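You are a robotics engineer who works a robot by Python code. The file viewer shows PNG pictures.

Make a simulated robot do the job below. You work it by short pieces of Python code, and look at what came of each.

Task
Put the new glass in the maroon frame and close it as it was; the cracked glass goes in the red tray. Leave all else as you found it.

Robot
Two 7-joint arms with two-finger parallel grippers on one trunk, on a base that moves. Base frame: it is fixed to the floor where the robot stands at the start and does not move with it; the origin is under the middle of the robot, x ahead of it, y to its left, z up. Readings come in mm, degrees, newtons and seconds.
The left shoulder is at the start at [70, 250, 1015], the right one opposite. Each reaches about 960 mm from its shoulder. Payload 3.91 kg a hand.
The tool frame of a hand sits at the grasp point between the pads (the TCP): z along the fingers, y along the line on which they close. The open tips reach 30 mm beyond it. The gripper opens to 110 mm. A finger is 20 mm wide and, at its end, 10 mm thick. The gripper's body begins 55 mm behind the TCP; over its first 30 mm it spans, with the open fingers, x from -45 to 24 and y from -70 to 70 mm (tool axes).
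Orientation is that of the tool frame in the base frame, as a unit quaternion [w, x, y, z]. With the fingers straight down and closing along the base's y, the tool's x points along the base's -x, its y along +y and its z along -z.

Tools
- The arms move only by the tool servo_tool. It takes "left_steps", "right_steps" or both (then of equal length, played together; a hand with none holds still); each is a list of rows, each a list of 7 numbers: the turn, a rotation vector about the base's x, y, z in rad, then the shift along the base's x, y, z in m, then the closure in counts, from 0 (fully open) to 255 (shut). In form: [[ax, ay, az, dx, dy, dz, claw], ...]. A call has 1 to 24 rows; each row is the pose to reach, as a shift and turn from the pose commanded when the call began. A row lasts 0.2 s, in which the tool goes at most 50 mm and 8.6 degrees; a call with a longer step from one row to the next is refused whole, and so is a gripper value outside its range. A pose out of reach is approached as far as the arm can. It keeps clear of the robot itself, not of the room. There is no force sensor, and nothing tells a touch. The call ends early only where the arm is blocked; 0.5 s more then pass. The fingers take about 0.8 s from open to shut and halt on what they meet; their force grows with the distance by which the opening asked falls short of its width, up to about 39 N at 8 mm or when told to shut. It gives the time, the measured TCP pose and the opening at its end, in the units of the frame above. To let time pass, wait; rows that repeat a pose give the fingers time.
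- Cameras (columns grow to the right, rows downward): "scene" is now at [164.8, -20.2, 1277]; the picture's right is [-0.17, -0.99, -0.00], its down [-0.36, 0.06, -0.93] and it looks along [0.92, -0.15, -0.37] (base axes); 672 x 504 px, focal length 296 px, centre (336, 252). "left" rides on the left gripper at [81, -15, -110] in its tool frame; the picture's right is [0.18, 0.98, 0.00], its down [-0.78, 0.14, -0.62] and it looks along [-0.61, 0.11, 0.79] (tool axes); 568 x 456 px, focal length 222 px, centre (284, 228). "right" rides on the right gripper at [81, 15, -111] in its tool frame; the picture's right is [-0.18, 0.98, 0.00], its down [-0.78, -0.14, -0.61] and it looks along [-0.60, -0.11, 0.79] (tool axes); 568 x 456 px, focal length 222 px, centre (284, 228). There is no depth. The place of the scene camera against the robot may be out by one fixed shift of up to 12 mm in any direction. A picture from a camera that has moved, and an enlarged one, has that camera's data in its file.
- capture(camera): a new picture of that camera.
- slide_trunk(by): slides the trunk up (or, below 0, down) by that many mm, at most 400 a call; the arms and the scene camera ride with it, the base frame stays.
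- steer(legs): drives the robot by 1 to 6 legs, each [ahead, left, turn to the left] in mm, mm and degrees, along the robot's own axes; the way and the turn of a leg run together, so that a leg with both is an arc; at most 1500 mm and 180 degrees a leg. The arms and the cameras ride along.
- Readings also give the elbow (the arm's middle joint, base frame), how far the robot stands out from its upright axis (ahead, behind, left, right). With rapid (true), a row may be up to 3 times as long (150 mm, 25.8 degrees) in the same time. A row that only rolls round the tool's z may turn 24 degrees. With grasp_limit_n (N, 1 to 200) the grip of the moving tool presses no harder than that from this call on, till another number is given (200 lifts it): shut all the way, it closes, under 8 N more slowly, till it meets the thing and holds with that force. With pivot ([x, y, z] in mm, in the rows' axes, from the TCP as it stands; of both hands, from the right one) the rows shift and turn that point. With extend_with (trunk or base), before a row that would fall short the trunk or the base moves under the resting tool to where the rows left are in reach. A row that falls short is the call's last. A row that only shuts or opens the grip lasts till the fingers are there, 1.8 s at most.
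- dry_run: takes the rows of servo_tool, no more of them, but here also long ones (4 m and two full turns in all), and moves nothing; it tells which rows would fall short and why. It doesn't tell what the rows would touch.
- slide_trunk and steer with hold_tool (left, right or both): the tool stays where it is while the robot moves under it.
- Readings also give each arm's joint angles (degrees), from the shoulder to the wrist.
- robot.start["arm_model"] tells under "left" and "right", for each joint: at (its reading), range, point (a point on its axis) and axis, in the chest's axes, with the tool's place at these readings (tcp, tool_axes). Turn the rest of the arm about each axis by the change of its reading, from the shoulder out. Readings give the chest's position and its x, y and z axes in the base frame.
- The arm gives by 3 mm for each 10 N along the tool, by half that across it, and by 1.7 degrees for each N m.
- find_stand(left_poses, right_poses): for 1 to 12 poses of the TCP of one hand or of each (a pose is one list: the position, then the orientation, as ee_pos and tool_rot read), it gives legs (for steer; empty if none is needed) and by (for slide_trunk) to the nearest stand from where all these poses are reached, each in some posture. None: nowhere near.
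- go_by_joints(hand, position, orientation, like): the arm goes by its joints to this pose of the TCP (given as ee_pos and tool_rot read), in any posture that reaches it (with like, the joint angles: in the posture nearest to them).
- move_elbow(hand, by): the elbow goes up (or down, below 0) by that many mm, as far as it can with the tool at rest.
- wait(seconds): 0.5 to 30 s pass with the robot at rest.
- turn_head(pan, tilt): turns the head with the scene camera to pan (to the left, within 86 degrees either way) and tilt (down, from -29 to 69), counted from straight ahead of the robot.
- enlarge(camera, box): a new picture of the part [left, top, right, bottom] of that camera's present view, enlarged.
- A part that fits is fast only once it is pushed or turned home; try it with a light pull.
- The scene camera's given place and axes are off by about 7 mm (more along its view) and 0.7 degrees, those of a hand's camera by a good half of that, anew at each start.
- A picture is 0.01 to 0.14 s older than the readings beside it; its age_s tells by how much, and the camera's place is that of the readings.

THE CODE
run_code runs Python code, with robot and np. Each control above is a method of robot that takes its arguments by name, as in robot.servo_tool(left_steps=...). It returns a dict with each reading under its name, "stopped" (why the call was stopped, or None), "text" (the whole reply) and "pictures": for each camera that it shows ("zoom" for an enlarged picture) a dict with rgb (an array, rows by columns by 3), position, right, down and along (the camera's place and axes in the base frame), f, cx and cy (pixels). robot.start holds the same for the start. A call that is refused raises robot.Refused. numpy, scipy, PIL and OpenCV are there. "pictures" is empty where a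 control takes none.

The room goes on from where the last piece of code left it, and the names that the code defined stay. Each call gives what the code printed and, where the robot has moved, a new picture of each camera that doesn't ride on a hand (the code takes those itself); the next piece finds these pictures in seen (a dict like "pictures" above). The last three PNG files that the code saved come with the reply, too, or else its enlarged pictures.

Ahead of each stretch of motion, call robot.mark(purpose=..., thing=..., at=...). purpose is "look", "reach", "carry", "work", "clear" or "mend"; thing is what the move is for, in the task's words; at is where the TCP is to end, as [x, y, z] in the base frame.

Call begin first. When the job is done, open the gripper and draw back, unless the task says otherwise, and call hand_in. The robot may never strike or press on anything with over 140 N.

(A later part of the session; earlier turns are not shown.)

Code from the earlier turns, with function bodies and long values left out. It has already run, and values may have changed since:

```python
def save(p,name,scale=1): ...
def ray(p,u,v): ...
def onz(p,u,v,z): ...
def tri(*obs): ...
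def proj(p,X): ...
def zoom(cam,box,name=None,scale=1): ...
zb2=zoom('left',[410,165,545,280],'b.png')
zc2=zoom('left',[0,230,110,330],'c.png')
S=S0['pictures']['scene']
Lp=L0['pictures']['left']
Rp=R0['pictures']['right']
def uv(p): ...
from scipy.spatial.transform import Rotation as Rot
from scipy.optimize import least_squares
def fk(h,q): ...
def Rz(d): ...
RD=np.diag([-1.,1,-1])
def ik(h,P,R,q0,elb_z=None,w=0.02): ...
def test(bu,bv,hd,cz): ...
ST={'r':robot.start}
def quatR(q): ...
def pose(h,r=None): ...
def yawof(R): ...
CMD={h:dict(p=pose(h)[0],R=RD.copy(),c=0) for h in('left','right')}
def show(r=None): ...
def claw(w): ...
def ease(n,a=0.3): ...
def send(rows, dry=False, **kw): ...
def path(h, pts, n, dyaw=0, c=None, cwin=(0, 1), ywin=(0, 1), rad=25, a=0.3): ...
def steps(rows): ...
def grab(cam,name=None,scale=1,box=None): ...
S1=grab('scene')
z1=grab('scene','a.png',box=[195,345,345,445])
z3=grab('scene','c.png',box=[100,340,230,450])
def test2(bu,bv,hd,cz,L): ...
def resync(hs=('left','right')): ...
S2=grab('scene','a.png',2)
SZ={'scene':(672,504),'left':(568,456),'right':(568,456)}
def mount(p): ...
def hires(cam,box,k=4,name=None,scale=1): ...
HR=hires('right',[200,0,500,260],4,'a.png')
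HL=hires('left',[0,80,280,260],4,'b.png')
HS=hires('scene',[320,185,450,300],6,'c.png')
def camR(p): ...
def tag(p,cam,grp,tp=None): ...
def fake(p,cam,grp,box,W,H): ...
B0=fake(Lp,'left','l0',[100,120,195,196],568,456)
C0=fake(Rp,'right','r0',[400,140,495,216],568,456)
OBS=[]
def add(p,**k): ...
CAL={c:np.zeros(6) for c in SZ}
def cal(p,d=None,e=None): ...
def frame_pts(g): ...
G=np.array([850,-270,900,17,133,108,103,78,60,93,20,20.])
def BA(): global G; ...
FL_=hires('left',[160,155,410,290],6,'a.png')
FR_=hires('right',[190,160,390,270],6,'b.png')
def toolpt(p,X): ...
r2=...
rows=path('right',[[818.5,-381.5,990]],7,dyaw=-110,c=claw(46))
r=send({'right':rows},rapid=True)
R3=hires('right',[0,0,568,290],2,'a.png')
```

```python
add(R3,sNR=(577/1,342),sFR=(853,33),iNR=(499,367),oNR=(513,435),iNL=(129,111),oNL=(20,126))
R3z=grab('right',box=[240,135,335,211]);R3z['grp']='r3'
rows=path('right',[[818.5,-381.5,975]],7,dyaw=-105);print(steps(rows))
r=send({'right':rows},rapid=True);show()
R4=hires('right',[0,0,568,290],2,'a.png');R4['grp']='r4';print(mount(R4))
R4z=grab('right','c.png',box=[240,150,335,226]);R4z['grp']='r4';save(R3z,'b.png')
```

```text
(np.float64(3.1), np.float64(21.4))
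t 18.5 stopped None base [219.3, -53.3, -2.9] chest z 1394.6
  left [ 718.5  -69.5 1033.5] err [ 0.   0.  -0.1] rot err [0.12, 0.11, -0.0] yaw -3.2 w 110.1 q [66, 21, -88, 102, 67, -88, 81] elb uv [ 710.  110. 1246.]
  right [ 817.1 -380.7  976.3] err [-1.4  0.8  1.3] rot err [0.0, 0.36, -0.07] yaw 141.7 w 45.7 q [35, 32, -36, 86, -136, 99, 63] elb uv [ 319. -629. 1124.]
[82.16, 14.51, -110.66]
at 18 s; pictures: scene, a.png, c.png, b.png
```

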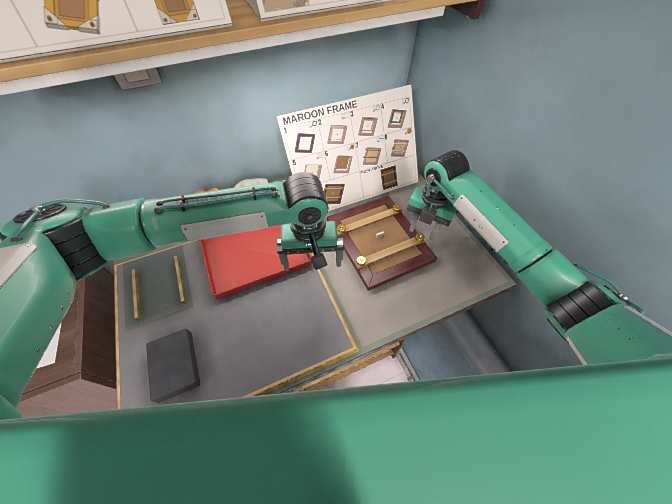

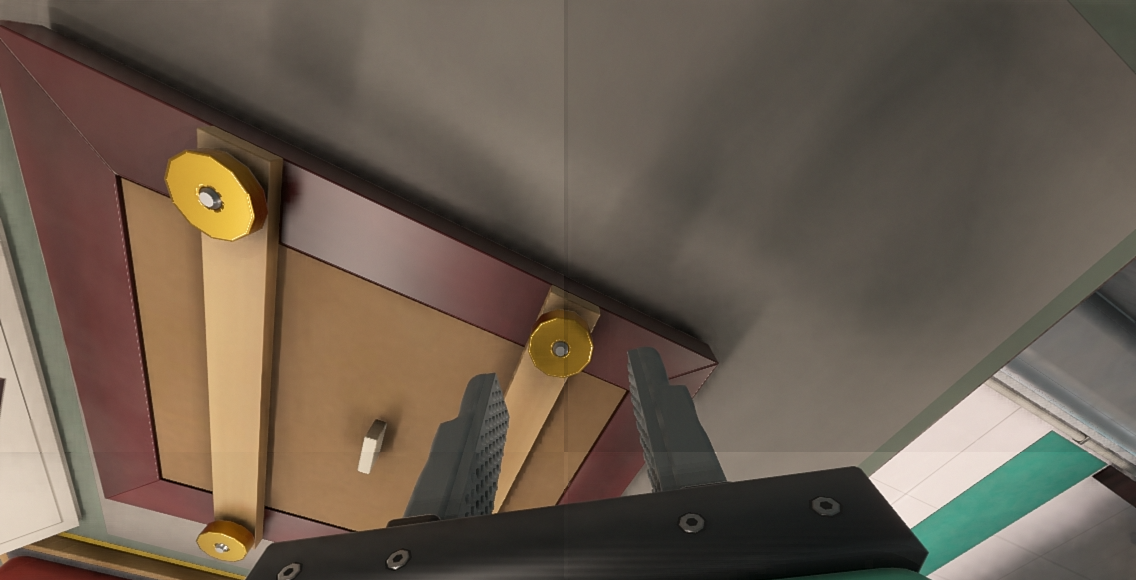

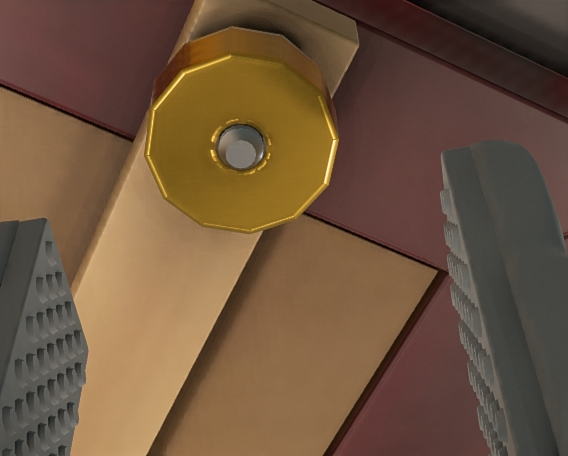

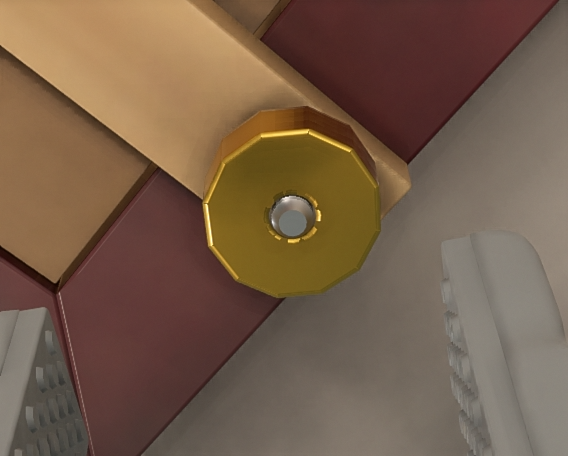

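```python
add(R4,sFR=(207,199),iFR=(117,175),oNR=(718,363),iNR=(629,390),iFL=(159,479),oFL=(105,498),sFL=(222,549))
add(R4z,sNR=(240,153),iNR=(443,270));add(R3z,sNR=(292,222),iNR=(59,289))
OBS[:]=[o for o in OBS if not(o[0] is R3 and o[1] in('sNR','iNR')) and not(o[0] is R4 and o[1]=='iNR')]
def nomR(s):
    R=np.array([[-0.1786*s,0.9839,0],[-0.7757,-0.1408*s,-0.6152],[-0.6053,-0.1099*s,0.7884]]).T
    U,_,V=np.linalg.svd(R);return U@V
NOM={'right':(np.array([81,14.7,-110.5]),nomR(1)),'left':(np.array([81,-14.7,-110.5]),nomR(-1))}
for p,h in((B0,'left'),(C0,'right'),(zc2,'left'),(zb2,'left')):
    p['tp'],p['tR']=pose(h,robot.start);p['cp'],p['cR']=p['tp'].copy(),RD.copy()
def toolest(p):
    m,Rm=NOM[p['cam']];Rc=camR(p)@Rm.T
    R=Rot.from_matrix([Rc,p['tR']]).mean().as_matrix()
    pc=np.array(p['position'])-R@m
    return (pc+p['tp']+0.6*p['cp'])/2.6,R
def cal(p,d=None,e=None):
    d=CAL[p['cam']] if d is None else d
    e=p.get('E',np.zeros(6)) if e is None else e
    q=dict(p)
    if p['cam']=='scene':
        d=d+e;R=camR(p);q['position']=np.array(p['position'])+R@d[:3];R=R@Rot.from_rotvec(np.radians(d[3:])).as_matrix()
    else:
        if 'T' not in p: p['T']=toolest(p)
        P,Rt=p['T'];P=P+e[:3];Rt=Rot.from_rotvec(np.radians(e[3:])).as_matrix()@Rt
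        m,Rm=NOM[p['cam']];q['position']=P+Rt@(m+Rm@d[:3]);R=Rt@Rm@Rot.from_rotvec(np.radians(d[3:])).as_matrix();q['P']=P;q['Rt']=Rt
    q['right'],q['down'],q['along']=R.T;return q
def intool(p,d=None):
    d=CAL[p['cam']] if d is None else d
    m,Rm=NOM[p['cam']];q=dict(p);q['position']=m+Rm@d[:3];q['right'],q['down'],q['along']=(Rm@Rot.from_rotvec(np.radians(d[3:])).as_matrix()).T;return q
TOBS=[(FL_,1,-1,259,70),(FL_,-1,-1,266,226),(FL_,1,1,1229,235),(FL_,-1,1,1168,369),(FR_,1,-1,288,168),(FR_,-1,-1,333,303),(FR_,1,1,806,81),(R4z,1,-1,47,218),(R4z,-1,-1,88,353),(R4z,1,1,441,153)]
Lp15=dict(Lp,f=Lp['f']*1.5,cx=Lp['cx']*1.5,cy=Lp['cy']*1.5,cam='left');Rp15=dict(Rp,f=Rp['f']*1.5,cx=Rp['cx']*1.5,cy=Rp['cy']*1.5,cam='right',w=110.1)
TOBS+=[(Rp15,1,-1,307,290),(Rp15,-1,-1,323,322),(Rp15,1,1,542,250),(Rp15,-1,1,541,288)]
SOBS=[(FL_,-1,336,685),(Lp15,-2,213,390),(Lp15,-1,323,403),(Lp15,1,562.5,431.5),(Lp15,2,651,442),(FR_,1,935,608),(R4,-2,289,572),(R4,-1,397.5,559.5),(R4,1,691.5,523),(R4,2,825,507)]
FG=np.array([10,0,30,0,22,25,48,-62.])  # tip half width, x offset, tip z, gap extra, screw x, y1, y2, z
def BA(verbose=True):
    global G,FG
    grps=sorted({p['grp'] for p,*_ in OBS});fr=frame_pts(G)
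    free=sorted({n for _,n,_,_ in OBS if n not in fr})
    X0=[tri(*[(p,u,v) for p,m,u,v in OBS if m==n])[0] for n in free];n0=38+6*len(grps)
    x0=np.r_[G,np.concatenate([CAL[c] for c in SZ]),FG,np.zeros(6*len(grps)),np.ravel(X0)]
    def un(x): return x[:12],dict(zip(SZ,x[12:30].reshape(3,6))),x[30:38],dict(zip(grps,x[38:n0].reshape(-1,6))),dict(zip(free,x[n0:].reshape(-1,3)))
    def f(x):
        g,C,F,E,X=un(x);X.update(frame_pts(g));r=[];cache={}
        for p,n,u,v in OBS:
            if id(p) not in cache: cache[id(p)]=cal(p,C[p['cam']],E[p['grp']])
            r+=list((proj(cache[id(p)],X[n])-[u,v])/1.5)
        for p,sx,sy,u,v in TOBS: r+=list((proj(intool(p,C[p['cam']]),[F[1]+sx*F[0],sy*(p['w']/2+F[3]),F[2]])-[u,v])/2)
        for p,k,u,v in SOBS: r+=list((proj(intool(p,C[p['cam']]),[F[4],np.sign(k)*F[4+abs(k)],F[7]])-[u,v])/1.2)
        r+=[F[1]/0.3,(F[2]-30)/2,F[3]/0.7,(F[4]-23)/3]
        for c in SZ: r+=list(C[c]/([7,7,9,.5,.5,.5] if c=='scene' else [2.5,2.5,3,.3,.3,.3]))
        for k in grps: r+=list(E[k]/[.55,.55,.55,.08,.08,.08])
        r.append((X['paper'][2]-(g[2]-g[11]))/0.3)
        return np.array(r)
    s=least_squares(f,x0,loss='soft_l1',x_scale='jac',max_nfev=60);g,C,F,E,X=un(s.x);G=g;CAL.update(C);FG=F
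    sd=np.sqrt(np.diag(np.linalg.inv(s.jac.T@s.jac)))
    print('rms',np.sqrt(np.mean(s.fun**2)),'G',g.round(2).tolist(),'sd',sd[:4].round(2).tolist());print('FG',F.round(2).tolist(),sd[30:38].round(2).tolist())
    for c in SZ: print(c,C[c].round(2).tolist())
    for p,*_ in OBS: p['E']=E[p['grp']]
    if verbose:
        for k in E: print(' ',k,E[k].round(2).tolist())
    return X
X=BA();print(X);FP=frame_pts(G);print({k:FP[k] for k in('sNR','sNL','sFR','sFL')})
for p in (R3,R4): q=cal(p);print('true',q['P'],'cmd',p['cp'],'read',p['tp'])
```

```text
rms 0.5598805546393449 G [854.22, -274.21, 901.05, 16.79, 134.33, 109.35, 104.3, 79.47, 62.07, 94.78, 23.66, 20.75] sd [0.45, 0.35, 1.62, 0.09]
FG [9.75, -0.07, 30.86, 0.74, 23.25, 25.18, 45.85, -62.82] [0.11, 0.28, 1.55, 0.19, 0.63, 0.31, 0.58, 1.59]
scene [2.22, 3.93, -3.33, 0.21, 0.02, -0.13]
left [-0.5, 1.43, 5.57, -0.3, 0.01, -0.15]
right [0.43, 2.81, -0.32, -0.28, 0.18, 0.03]
  l0 [-0.2, -0.05, -0.09, 0.0, 0.03, 0.03]
  l2 [0.36, -0.14, 0.16, -0.02, -0.01, -0.01]
  r0 [-0.07, 0.51, 0.2, 0.04, -0.0, 0.02]
  r2 [0.16, -0.26, 0.21, -0.0, -0.01, -0.03]
  r3 [-0.78, -0.09, -0.2, -0.03, 0.01, -0.03]
  r4 [0.25, 0.17, -0.34, 0.06, -0.02, 0.07]
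  s0 [-0.0, 0.05, 0.16, -0.02, -0.02, 0.01]
  s1 [-0.02, -0.02, -0.06, 0.02, 0.02, 0.02]
  s2 [0.04, -0.01, -0.11, 0.01, 0.0, -0.04]
{'grey': array([ 548.3, -142.1,  891.8]), 'paper': array([ 548.6, -164.9,  880.1]), 'tape': array([ 540.8, -155.6,  880. ])}
{'sNR': array([ 822.2, -382.9,  924.7]), 'sNL': array([ 767.4, -201.4,  924.7]), 'sFR': array([ 941. , -347. ,  924.7]), 'sFL': array([ 886.3, -165.5,  924.7])}
true [ 817.8 -380.8  990.2] cmd [ 818.5 -381.5  990. ] read [ 818.2 -381.1  990.6]
true [ 818.  -380.9  975.7] cmd [ 818.5 -381.5  975. ] read [ 817.1 -380.7  976.3]
at 18 s; pictures: none, as the robot has not moved
```

```python
def T(*obs): return tri(*[(cal(p),u,v) for p,u,v in obs])
def Z(p,u,v,z): return onz(cal(p),u,v,z)
def F(P): return Rz(-G[3])@(np.array(P,float)-[G[0],G[1],0])
def W(f): return Rz(G[3])@np.array(f,float)+[G[0],G[1],0]
x,e=T((R3z,294,212),(R4z,242,143));print('nut top',x,e)
a=Z(R4z,146,156,x[2]);b=Z(R4z,338,139,x[2]);print('dia',np.linalg.norm(a-b))
v=Z(R4z,233,53,x[2]);print(v,[ (z,proj(cal(R4z),[v[0],v[1],z]).round()) for z in (914,912,911,910,909,908)],'seen (233,27)')
for n,o in dict(barNLtop=[(HS,227,489),(HL,680,344),(HR,1108,234)],barNLbot=[(HS,229,504),(HL,692,332),(HR,1080,219)],barNRtop=[(HS,633,330),(R4z,357,44)],barFRtop=[(HS,494,156),(R4,272,162)],barFRbot=[(HS,492,166),(R4,281,158)],barFRfar=[(R4,197,137),(HS,473,128)]).items():
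    x,e=T(*o);print(n,F(x),e)
```

```text
nut top [ 822.3 -383.   922. ] [0.2, 0.2]
dia 25.8344772712031
[ 831.  -391.5  922. ] [(914, array([234.,  30.])), (912, array([234.,  25.])), (911, array([234.,  22.])), (910, array([234.,  19.])), (909, array([234.,  17.])), (908, array([234.,  14.]))] seen (233,27)
barNLtop [-71.  109.2 910.1] [0.5, 1.5, 1.1]
barNLbot [-72.8 109.2 901.2] [0.8, 0.5, 0.3]
barNRtop [ -73.  -109.4  909.4] [0.1, 0.1]
barFRtop [  51.2 -109.3  908.2] [0.1, 0.1]
barFRbot [  51.5 -109.6  900.6] [0.6, 0.6]
barFRfar [  70.9 -107.7  911.6] [0.9, 0.9]
at 18 s; pictures: none, as the robot has not moved
```

```python
def wrap(a): return (a+180)%360-180
def cyaw(h): return yawof(CMD[h]['R'])
robot.mark(purpose='reach',thing='near right nut of the maroon frame',at=[822.6,-383.3,943])
rows=path('right',[[822.6,-383.3,958],[822.6,-383.3,943]],7,dyaw=wrap(60.7-cyaw('right')),ywin=(0,0.8),c=claw(38));print(steps(rows))
r=send({'right':rows},rapid=True);show()
R5z=grab('right','a.png',box=[230,165,325,241]);R5z['grp']='r5'
s=grab('scene','b.png',box=[385,205,455,258])
def nut_in_tool(p,u,v,zt):
    q=intool(p);o,d=ray(q,u,v);return o+d*(zt-o[2])/d[2]
print(proj(intool(R5z),[0,0,943-924.7]))
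```

```text
(np.float64(6.6), np.float64(20.7))
t 20.7 stopped None base [219.3, -53.3, -2.9] chest z 1394.3
  left [ 718.4  -69.5 1033.7] err [-0.1  0.   0.1] rot err [0.12, 0.11, -0.0] yaw -3.2 w 110.1 q [66, 21, -88, 102, 67, -88, 81] elb uv [ 710.  110. 1246.]
  right [ 821.6 -383.1  942.7] err [-1.   0.2 -0.3] rot err [0.07, -0.35, -0.03] yaw 60.7 w 38.8 q [32, 28, -32, 82, -141, 97, 140] elb uv [ 318. -605. 1102.]
[315.  221.5]
at 21 s; pictures: scene, a.png, b.png
```

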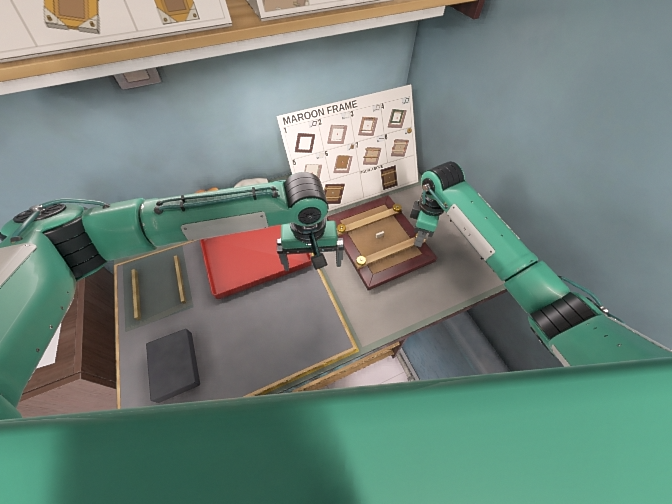

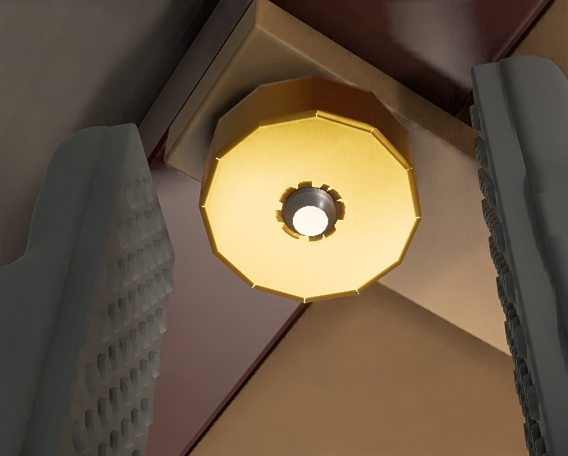

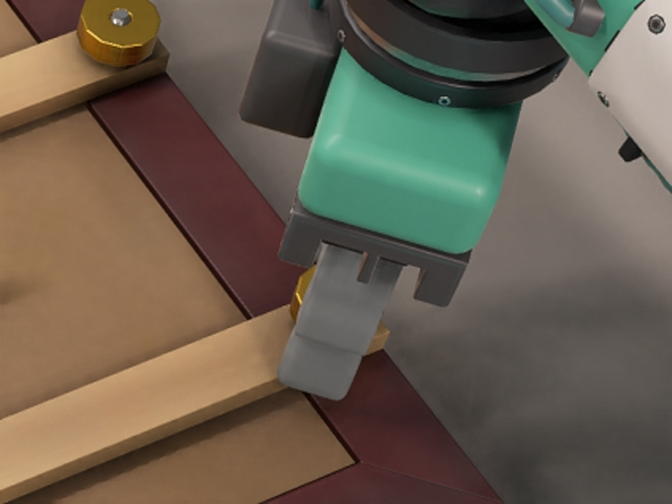

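```python
def grip(h,c,**kw):
    return send({h:[[0,0,0,0,0,0,c]]},**kw)
SB=hires('scene',[320,185,450,300],6)
robot.mark(purpose='work',thing='near right nut: unscrew',at=[822.6,-383.3,943])
r=grip('right',255);show()
rows=path('right',[CMD['right']['p']],2,dyaw=16);r=send({'right':rows});show()
grab('right','a.png',box=[230,165,325,241])
SC=hires('scene',[320,185,450,300],6,'b.png')
import cv2
def shift(p,q,pts,r=22):
    out=[]
    for u,v in pts:
        a=cv2.cvtColor(p['rgb'],cv2.COLOR_RGB2GRAY).astype(np.float32);b=cv2.cvtColor(q['rgb'],cv2.COLOR_RGB2GRAY).astype(np.float32)
        t=a[max(0,v-r):v+r,max(0,u-r):u+r];m=cv2.matchTemplate(b,t,cv2.TM_CCOEFF_NORMED)
        y0,x0=max(0,v-r),max(0,u-r);ya,xa=max(0,y0-60),max(0,x0-60);mm=m[ya:y0+60,xa:x0+60];y,x=np.unravel_index(mm.argmax(),mm.shape)
        out.append((int(x+xa-x0),int(y+ya-y0),round(float(mm.max()),2)))
    return out
print(shift(SB,SC,[(289,611),(390,115),(129,253),(248,446),(260,70)]))
```

```text
t 21.2 stopped None base [219.3, -53.3, -2.9] chest z 1394.3
  left [ 718.6  -69.6 1033.6] err [ 0.1 -0.1  0. ] rot err [0.12, 0.11, -0.0] yaw -3.2 w 110.1 q [66, 21, -88, 102, 67, -88, 81] elb uv [ 710.  110. 1246.]
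  right [ 822.  -383.   942.5] err [-0.6  0.3 -0.5] rot err [0.12, -0.2, -0.03] yaw 60.7 w 24.7 q [32, 28, -32, 82, -141, 97, 140] elb uv [ 318. -605. 1102.]
t 22.0 stopped None base [219.3, -53.2, -2.9] chest z 1394.3
  left [ 718.6  -69.3 1033.6] err [0.1 0.2 0. ] rot err [0.12, 0.11, -0.0] yaw -3.2 w 110.1 q [66, 21, -88, 102, 67, -88, 81] elb uv [ 710.  110. 1246.]
  right [ 822.  -383.   942.5] err [-0.6  0.3 -0.5] rot err [0.14, -0.18, -0.26] yaw 76.4 w 24.7 q [33, 30, -35, 82, -138, 96, 126] elb uv [ 318. -616. 1110.]
[(0, 0, 1.0), (0, 0, 1.0), (0, 0, 0.99), (0, 0, 0.99), (0, 0, 1.0)]
at 22 s; pictures: scene, a.png, b.png
```

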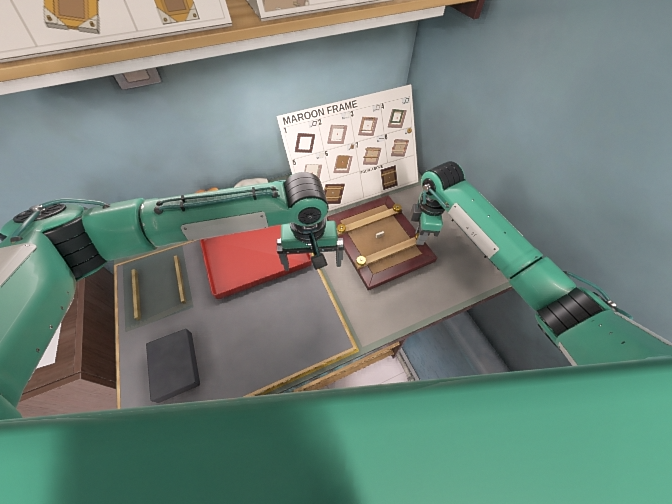

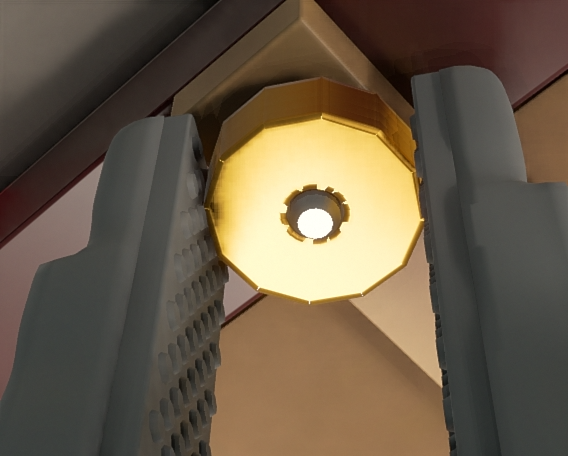

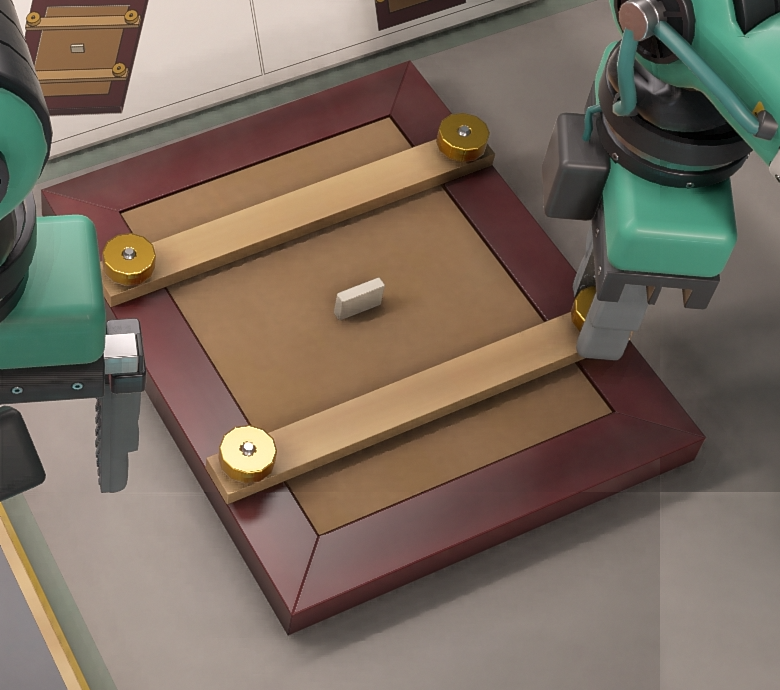

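```python
def roll(h,deg,dz=0,c=None,n=None,**kw):
    n=n or max(2,int(np.ceil(abs(deg)/22/0.8)))
    rows=path(h,[CMD[h]['p']+[0,0,dz]],n,dyaw=deg,c=c,a=0.2)
    return send({h:rows},rapid=True,**kw)
r=roll('right',134,0.7);show()
a=grab('right','a.png',box=[230,165,325,241])
SC=hires('scene',[320,185,450,300],6,'b.png');print(shift(SB,SC,[(289,611),(390,115),(129,253),(248,446),(260,70)]))
```

```text
t 23.9 stopped None base [219.3, -53.3, -2.9] chest z 1394.0
  left [ 719.   -69.3 1033.4] err [ 0.5  0.2 -0.2] rot err [0.12, 0.11, -0.0] yaw -3.2 w 110.1 q [66, 21, -88, 102, 67, -89, 81] elb uv [ 710.  110. 1246.]
  right [ 822.6 -382.1  943.6] err [ 0.   1.2 -0.1] rot err [0.16, 0.28, 0.15] yaw -149.1 w 24.7 q [46, 40, -59, 82, -122, 85, 1] elb uv [ 328. -673. 1180.]
[(0, 0, 0.97), (1, -1, 0.98), (0, 0, 0.89), (0, 0, 0.97), (0, -1, 0.95)]
at 24 s; pictures: scene, a.png, b.png
```

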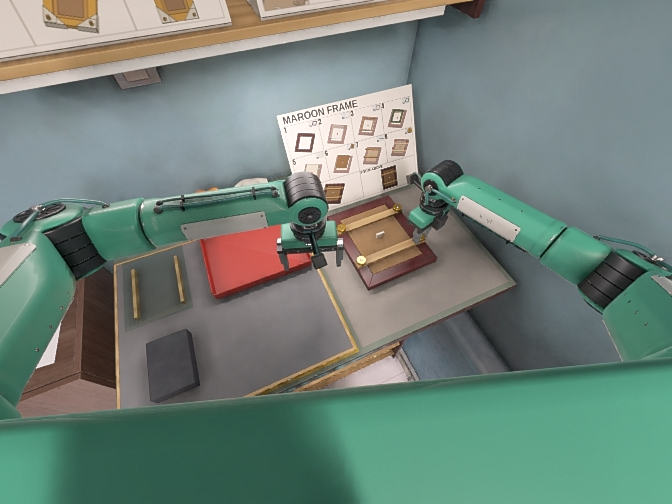

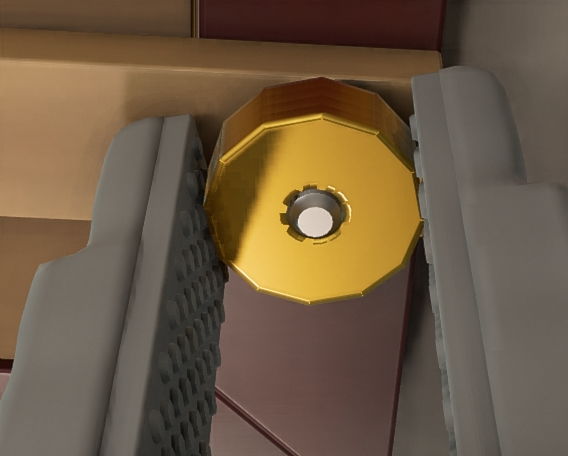

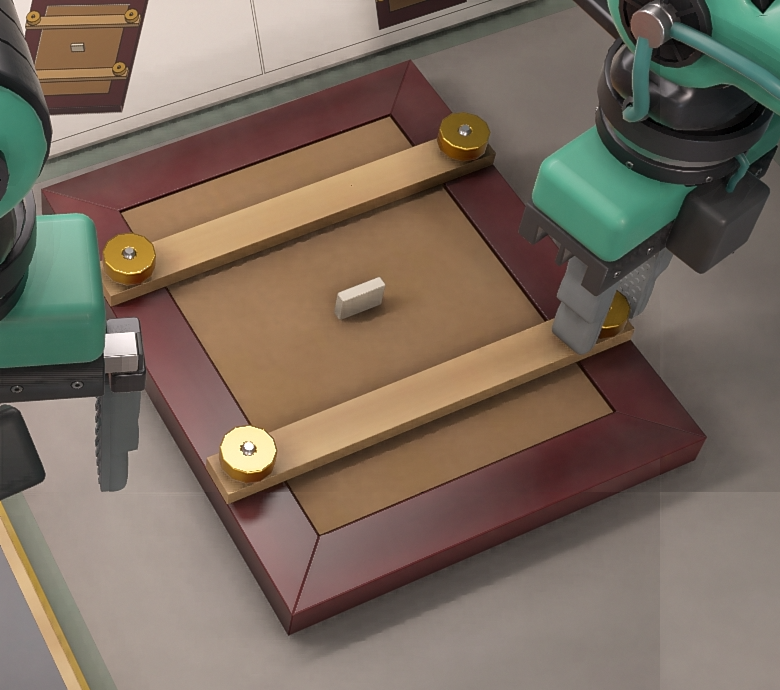

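```python
TH=np.radians(16.8)
tag(S,'scene','s0');tag(z3,'scene','s1');tag(z1,'scene','s1')
print('bench front', uv(X['paper']),uv(Z(S2,1031/2,569/2,880)),uv(Z(S2,232/2,528/2,892)),uv(Z(S2,236/2,815/2,892)),uv(Z(S2,490/2,795/2,892)),uv(X['grey']))
print('bench back',uv(Z(z3,174,194,880)),uv(Z(z3,495,106,880)))
for p,u,v in[(S,396,115),(S,394,170),(S1,388,240),(S2,417.5,25),(S2,412,80)]:
    o,d=ray(cal(p),u,v);o=uv(o);d=uv(d);print([ (o+d*(U-o[0])/d[0]).round() for U in(1100,1130)])
Rp15.update(tp=C0['tp'],tR=C0['tR'],cp=C0['cp'],cR=C0['cR'])
for p,pts in[(Rp15,[(65,0),(345,350)]),(S,[(465,365),(625,504)]),(S2,[(467.5,311),(510,370)])]:
    for u,v in pts:
        o,d=ray(cal(p),u,v);o=uv(o);d=uv(d);print(p['cam'],[(V,round(float((o+d*(V-o[1])/d[1])[2]))) for V in(-760,-780,-800,-820)])
r=ST['r'];print(r['stands out'],r['right_elbow'],uv(r['right_elbow']))
C=np.array(r['chest axes']).T;cp=np.array(r['chest position']);_,_,pts=fk('right',r['right_joint angles']);sh,el,wr=[C@pts[i]+cp for i in(1,3,5)]
ax=(wr-sh)/np.linalg.norm(wr-sh)
for a in range(-60,61,15): print(a,uv(sh+Rot.from_rotvec(ax*np.radians(a)).apply(el-sh)))
s=grab('scene','a.png',box=[480,170,672,380])
```

```text
bench front [ 477.6 -316.4  880.1] [ 451.1 -773.4  880. ] [969.7 202.5 892. ] [581.4 215.2 892. ] [486.5 -33.8 892. ] [ 483.9 -294.5  891.8]
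bench back [1139.8  212.2  880. ] [1133.8   -3.7  880. ]
[array([1100., -779., 1343.]), array([1130., -802., 1345.])]
[array([1100., -788., 1151.]), array([1130., -810., 1147.])]
[array([1100., -782., 1246.]), array([1130., -804., 1233.])]
[array([1100., -783., 1273.]), array([1130., -806., 1261.])]
[array([1100., -803., 1124.]), array([1130., -827., 1106.])]
right [(-760, 598), (-780, 565), (-800, 533), (-820, 500)]
right [(-760, 629), (-780, 599), (-800, 568), (-820, 537)]
scene [(-760, 601), (-780, 582), (-800, 562), (-820, 543)]
scene [(-760, 578), (-780, 558), (-800, 537), (-820, 517)]
scene [(-760, 625), (-780, 592), (-800, 559), (-820, 526)]
scene [(-760, 614), (-780, 580), (-800, 547), (-820, 514)]
[723.0, 290.0, 437.0, 578.0] [495.4, -561.8, 1180.2] [ 311.9 -681.  1180.2]
-60 [ 420.6 -691.2 1391.3]
-45 [ 386.7 -710.8 1343.2]
-30 [ 356.5 -715.8 1289.2]
-15 [ 332.  -705.8 1233.1]
0 [ 314.9 -681.5 1178.6]
15 [ 306.5 -644.6 1129.5]
30 [ 307.2 -597.5 1089. ]
45 [ 317.  -543.5 1060.1]
60 [ 335.3 -486.3 1044.5]
at 24 s; pictures: a.png
```

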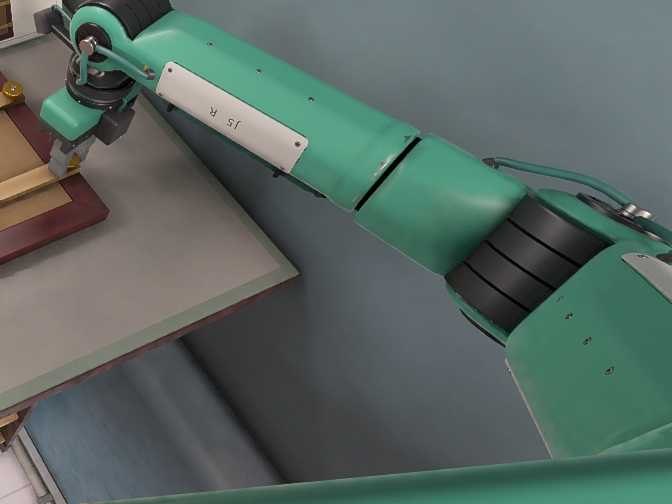

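```python
TH=np.radians(15.3)
robot.mark(purpose='work',thing='near right nut: unscrew',at=[822.6,-383.3,944.5])
r=robot.move_elbow(hand='right',by=-85);ST['r']=r;show()
r=roll('right',150,0.7);show()
a=grab('right','a.png',box=[230,165,325,241])
SC=hires('scene',[320,185,450,300],6,'b.png');print(shift(SB,SC,[(289,611),(390,115),(129,253),(248,446),(260,70)]))
```

```text
t 25.1 stopped None base [219.3, -53.3, -2.9] chest z 1396.0
  left [ 718.6  -69.6 1033.8] err [ 0.1 -0.1  0.2] rot err [0.12, 0.11, -0.0] yaw -3.2 w 110.1 q [66, 21, -88, 102, 67, -88, 81] elb uv [ 709.  111. 1246.]
  right [ 821.3 -383.4  943.2] err [-1.3 -0.1 -0.5] rot err [-0.01, 0.47, 0.04] yaw -149.3 w 24.7 q [31, 26, -28, 82, -144, 100, -12] elb uv [ 323. -594. 1094.]
t 27.3 stopped None base [219.3, -53.2, -2.9] chest z 1394.7
  left [ 718.5  -69.7 1033.6] err [ 0.  -0.2  0. ] rot err [0.12, 0.11, -0.0] yaw -3.2 w 110.1 q [66, 21, -88, 102, 67, -89, 81] elb uv [ 709.  111. 1246.]
  right [ 821.3 -383.3  943.6] err [-1.3  0.  -0.8] rot err [-0.11, -0.0, 0.22] yaw 0.9 w 24.7 q [46, 40, -59, 83, -122, 85, -149] elb uv [ 331. -675. 1181.]
[(1, 0, 0.99), (1, -1, 0.98), (1, 0, 0.87), (1, 0, 0.96), (0, -1, 0.98)]
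at 27 s; pictures: scene, a.png, b.png
```

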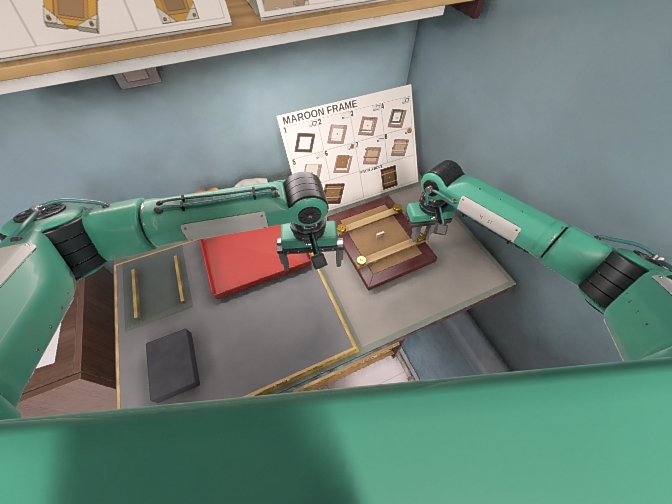

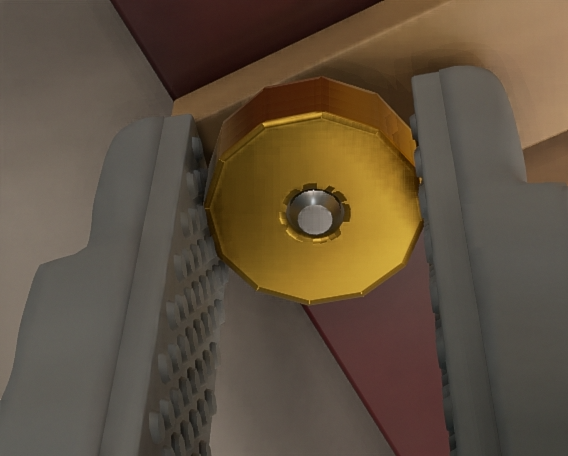

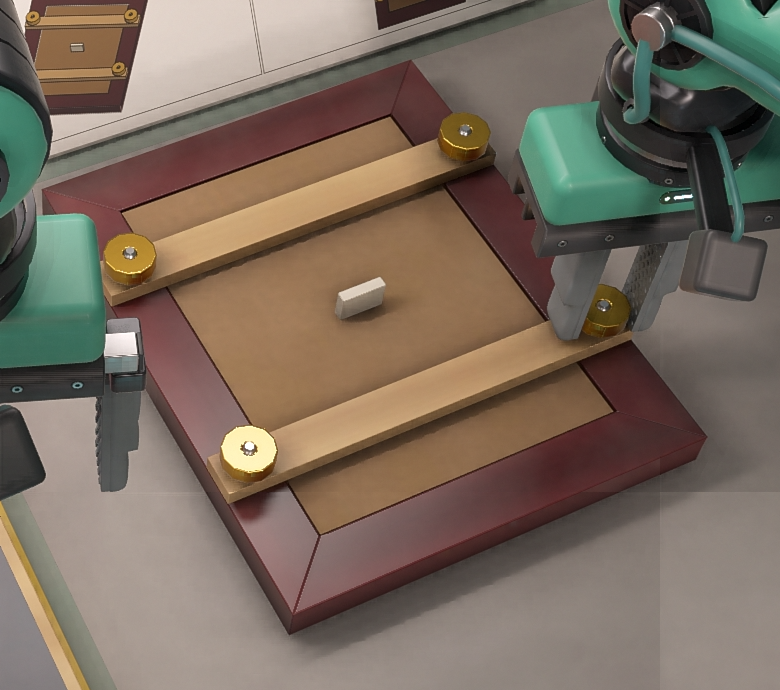

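```python
print([proj(intool(a),[0,0,z]) for z in (18.3,19.3,22.3)])
def mv(h,p,n=None,**kw):
    d=np.linalg.norm(np.array(p)-CMD[h]['p']);n=n or max(1,int(np.ceil(d/30)))
    return send({h:path(h,[p],n,**kw)})
robot.mark(purpose='work',thing='near right nut: light pull',at=list(CMD['right']['p']+[0,0,2.5]))
r=mv('right',CMD['right']['p']+[0,0,2.5],2);show()
a=grab('right','a.png',box=[230,165,325,241])
SC=hires('scene',[320,185,450,300],6,'b.png');print(shift(SB,SC,[(289,611),(390,115),(129,253),(700,440),(260,70)]))
```

```text
[array([315. , 221.5]), array([315. , 216.9]), array([315. , 203.5])]
t 28.0 stopped None base [219.3, -53.3, -2.9] chest z 1394.2
  left [ 718.8  -69.8 1033.5] err [ 0.3 -0.3 -0.1] rot err [0.12, 0.11, -0.0] yaw -3.2 w 110.1 q [66, 21, -88, 102, 67, -89, 81] elb uv [ 709.  111. 1246.]
  right [ 822.3 -383.6  946.9] err [-0.3 -0.3 -0. ] rot err [-0.34, -0.12, 0.1] yaw 0.8 w 24.7 q [46, 40, -60, 83, -123, 85, -148] elb uv [ 330. -674. 1181.]
[(1, 0, 0.97), (1, -2, 1.0), (0, 0, 0.94), (2, -2, 0.75), (0, -1, 0.98)]
at 28 s; pictures: scene, a.png, b.png
```

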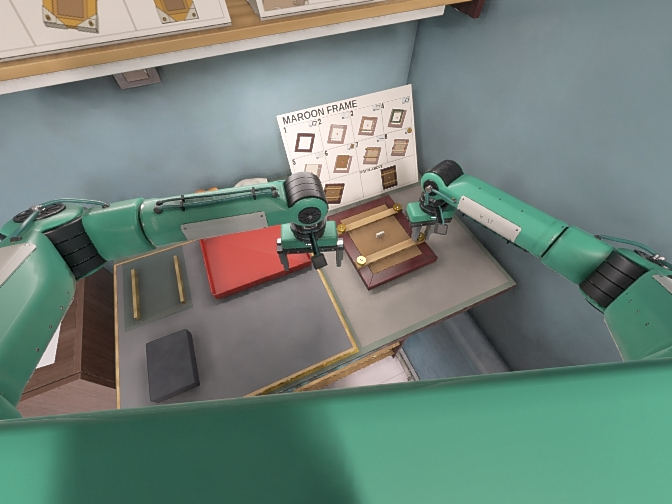

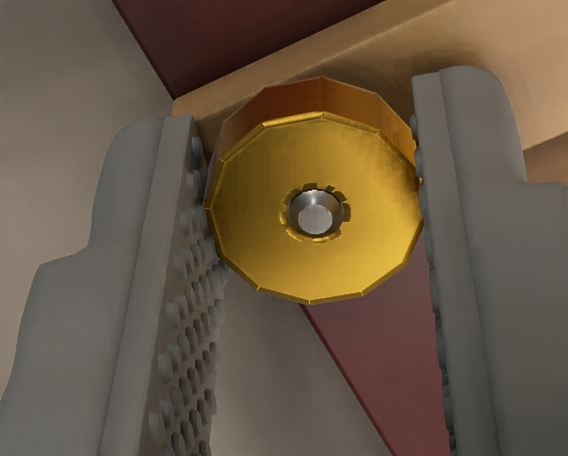

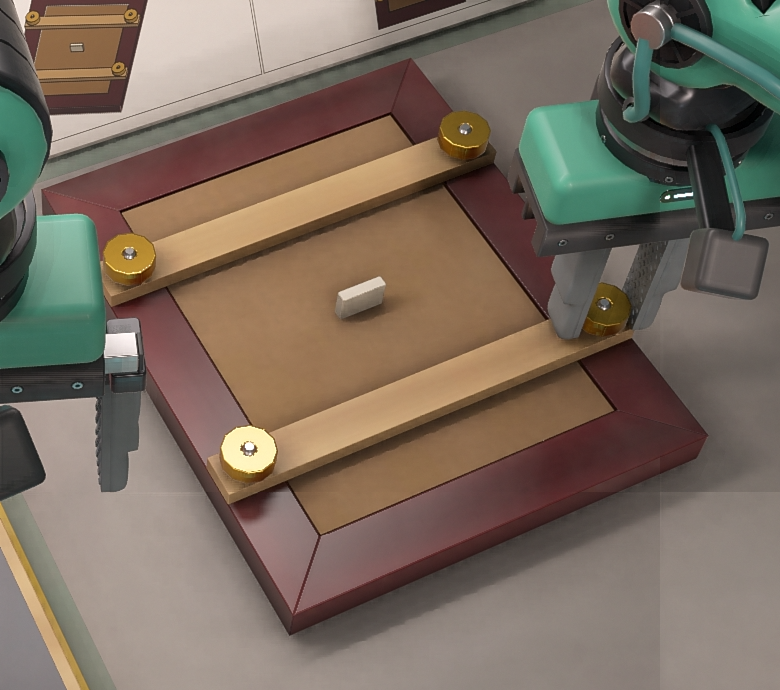

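```python
robot.mark(purpose='work',thing='near right nut: unscrew',at=[822.6,-383.3,943.8])
p=[822.6,-383.3,943.8]
rows=path('right',[p],3);rows[:2]=path('right',[p],2);rows[2]=rows[1];rows[2,6]=claw(38)
r=send({'right':rows});show()
pre={h:pose(h)[0] for h in CMD}
r=robot.slide_trunk(by=80,hold_tool='both');ST['r']=r;show();print(r['text'])
```

```text
t 28.9 stopped None base [219.3, -53.3, -2.9] chest z 1393.7
  left [ 718.1  -69.3 1033.6] err [-0.4  0.2  0. ] rot err [0.12, 0.11, -0.0] yaw -3.2 w 110.1 q [66, 21, -88, 102, 67, -89, 81] elb uv [ 709.  111. 1246.]
  right [ 822.5 -383.3  946.6] err [-0.1  0.   2.8] rot err [0.11, 0.12, 0.1] yaw 0.8 w 37.8 q [46, 40, -59, 82, -122, 85, -149] elb uv [ 330. -674. 1181.]
t 30.9 stopped None base [219.3, -53.3, -2.9] chest z 1474.6
  left [ 718.4  -69.6 1033.4] err [-0.1 -0.1 -0.2] rot err [0.12, 0.11, -0.0] yaw -3.2 w 110.1 q [61, 20, -92, 96, 61, -82, 78] elb uv [ 698.  110. 1289.]
  right [ 821.7 -381.6  942.9] err [-0.9  1.7 -0.9] rot err [0.11, 0.12, 0.1] yaw 0.8 w 37.8 q [42, 35, -61, 73, -125, 77, -152] elb uv [ 334. -652. 1230.]
clock: 30.9
left_ee_pos: [718.4, -69.6, 1033.4]
left_tool_rot: [-0.001, 0.028, 1.0, 0.001]
left_gripper_width: 110.1
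left_joint angles: [60.9, 19.8, -91.6, 95.5, 61.3, -81.8, 78.3]
left_elbow: [643.9, 290.3, 1288.8]
right_ee_pos: [821.7, -381.6, 942.9]
right_tool_rot: [-0.001, -0.007, 1.0, 0.001]
right_gripper_width: 37.8
right_joint angles: [42.1, 35.3, -60.8, 72.7, -125.4, 76.9, -152.5]
right_elbow: [494.4, -540.7, 1230.3]
trunk travel left (down, up): [-910.0, 30.0]
robot x, y, heading: [219.3, -53.3, -2.9]
stands out: [675.0, 290.0, 430.0, 553.0]
chest position: [224.1, -55.2, 1474.6]
chest axes: [[0.9984, -0.0562, -0.0041], [0.0562, 0.9984, 0.0008], [0.004, -0.0011, 1.0]]
head pan, tilt: [-5.1, 55.9]
at 31 s; pictures: scene
```

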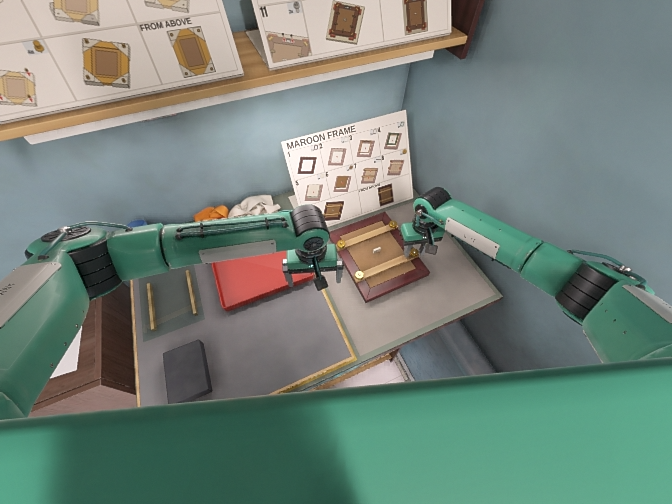

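```python
NB=[230,165,325,241]
a0=grab('right','a.png',box=NB)
r=roll('right',-300,0);show()
a=grab('right','b.png',box=NB)
SB=hires('scene',[320,200,440,315],6)
print(toolest(a0)[0],toolest(a)[0])
```

```text
t 34.8 stopped None base [219.3, -53.3, -2.9] chest z 1475.6
  left [ 718.4  -69.2 1033.8] err [-0.1  0.3  0.2] rot err [0.12, 0.11, -0.0] yaw -3.2 w 110.1 q [61, 20, -92, 96, 61, -82, 78] elb uv [ 698.  110. 1289.]
  right [ 822.3 -382.9  944.4] err [-0.3  0.4  0.6] rot err [0.26, 0.02, -0.29] yaw 60.4 w 37.8 q [29, 24, -30, 73, -147, 89, 135] elb uv [ 317. -576. 1158.]
[ 822.3 -382.2  943.3] [ 823.3 -382.8  944.1]
at 35 s; pictures: scene, a.png, b.png
```

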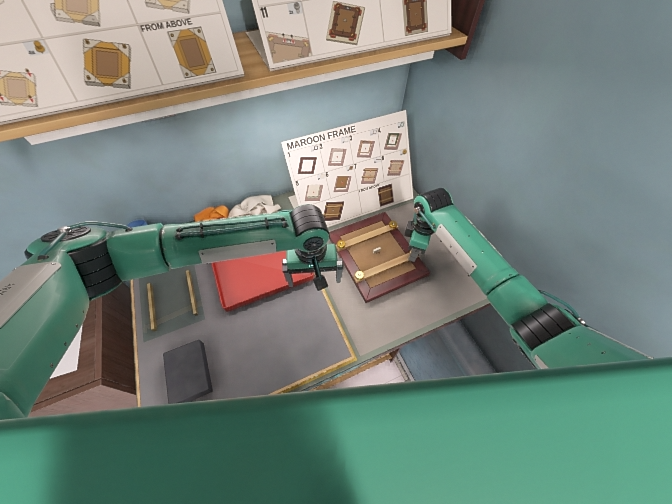

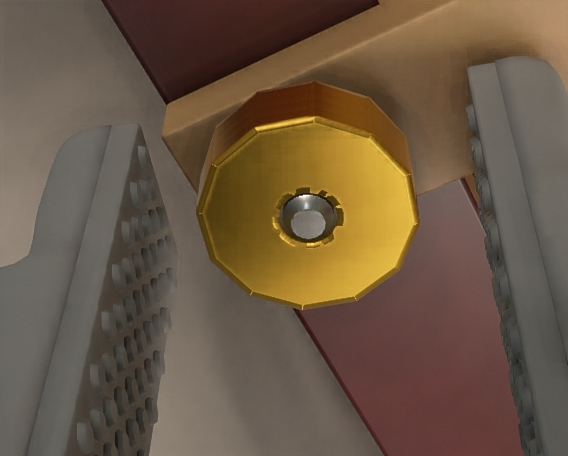

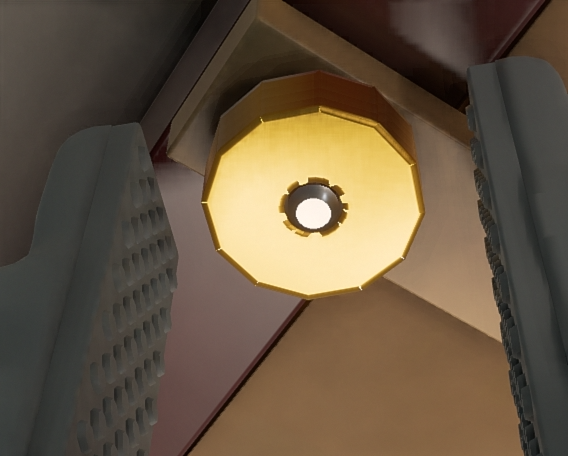

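```python
def side(ps,name,box=None,s=1):
    ims=[np.asarray(p['rgb']) if box is None else np.asarray(p['rgb'])[box[1]:box[3],box[0]:box[2]] for p in ps]
    h=max(i.shape[0] for i in ims);im=np.hstack([np.pad(i,((0,h-i.shape[0]),(0,4),(0,0))) for i in ims])
    save({'rgb':im},name,s)
r=grip('right',255)
a0=grab('right',box=NB)
r=roll('right',315,2.4);show()
a=grab('right',box=NB);side([a0,a],'a.png',[190,60,440,320],2)
SC=hires('scene',[320,200,440,315],6,'b.png');print(shift(SB,SC,[(270,570),(350,110),(130,270),(640,420),(260,70)]))
```

```text
t 39.4 stopped None base [219.3, -53.2, -2.9] chest z 1475.0
  left [ 718.5  -69.8 1033.8] err [ 0.  -0.3  0.2] rot err [0.12, 0.11, -0.0] yaw -3.2 w 110.1 q [61, 20, -92, 96, 61, -82, 78] elb uv [ 695.  112. 1289.]
  right [ 822.6 -382.   945.3] err [ 0.   1.3 -0.9] rot err [0.02, -0.11, 0.04] yaw 15.7 w 23.1 q [54, 39, -82, 73, -114, 68, -162] elb uv [ 361. -677. 1283.]
[(-2, 0, 0.97), (0, 0, 0.99), (-1, 0, 0.96), (-43, -44, 0.58), (-1, -1, 0.9)]
at 39 s; pictures: scene, a.png, b.png
```

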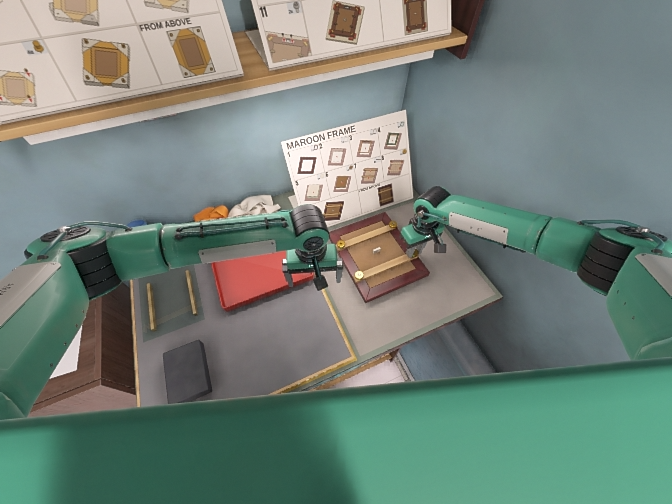

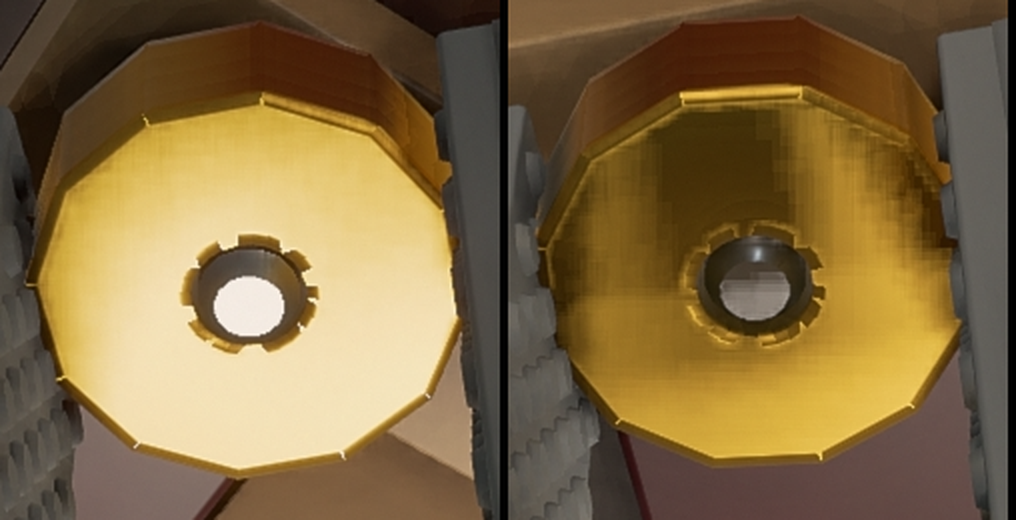

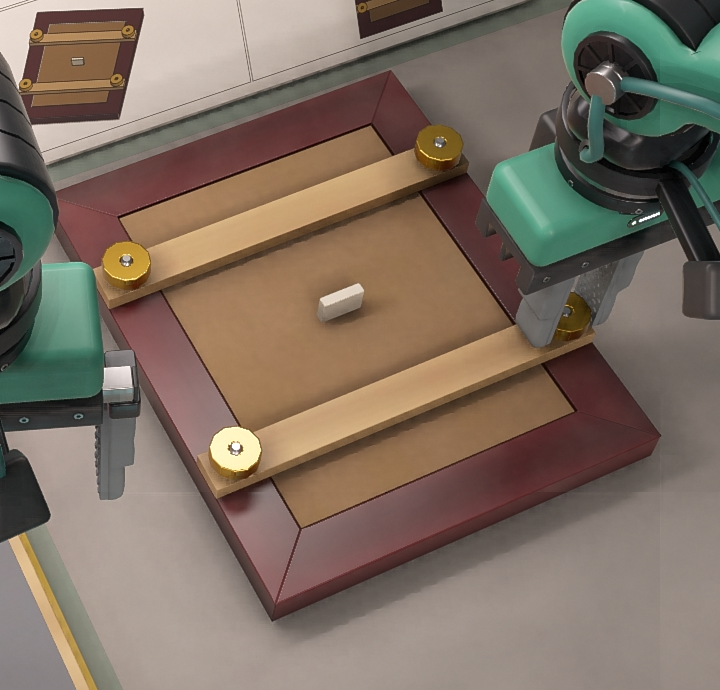

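```python
def rewind(h,deg,dz=0,dxy=(0,0),w=38):
    n=int(np.ceil(abs(deg)/22/0.8))
    rows=path(h,[CMD[h]['p']+[dxy[0],dxy[1],dz]],n,dyaw=deg,a=0.2);rows[:,6]=claw(w)
    o=np.zeros((1,7));o[0,6]=claw(w)
    return send({h:np.vstack([o,rows])},rapid=True)
r=rewind('right',-330,-1.3);show()
b=grab('right',box=NB)
r=grip('right',255)
a0=grab('right',box=NB)
r=roll('right',330,2.4);show()
a1=grab('right',box=NB);side([a,b,a0,a1],'a.png',[200,60,430,320],1.7)
SC=hires('scene',[320,200,440,315],6);print(shift(SB,SC,[(270,570),(350,110),(130,270),(655,438),(260,70)]))
```

```text
t 44.1 stopped None base [219.3, -53.3, -2.9] chest z 1473.5
  left [ 718.5  -69.3 1033.8] err [0.  0.2 0.2] rot err [0.12, 0.11, -0.0] yaw -3.2 w 110.1 q [61, 20, -92, 96, 61, -82, 78] elb uv [ 696.  108. 1287.]
  right [ 821.1 -383.1  943.4] err [-1.5  0.2 -1.5] rot err [0.19, -0.17, -0.16] yaw 45.5 w 37.9 q [28, 23, -28, 73, -148, 90, 149] elb uv [ 315. -568. 1153.]
t 48.7 stopped None base [219.3, -53.2, -2.9] chest z 1474.8
  left [ 718.5  -69.8 1033.8] err [ 0.  -0.3  0.2] rot err [0.12, 0.11, -0.0] yaw -3.2 w 110.1 q [61, 20, -92, 96, 61, -82, 78] elb uv [ 696.  112. 1289.]
  right [ 822.7 -383.   945.3] err [ 0.1  0.3 -2. ] rot err [-0.24, 0.08, -0.3] yaw 15.4 w 24.4 q [54, 38, -82, 73, -114, 68, -161] elb uv [ 360. -671. 1287.]
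[(-2, 1, 0.99), (-6, 3, 0.98), (-1, 1, 0.97), (-8, 4, 0.6), (-1, 0, 0.93)]
at 49 s; pictures: scene, a.png
```

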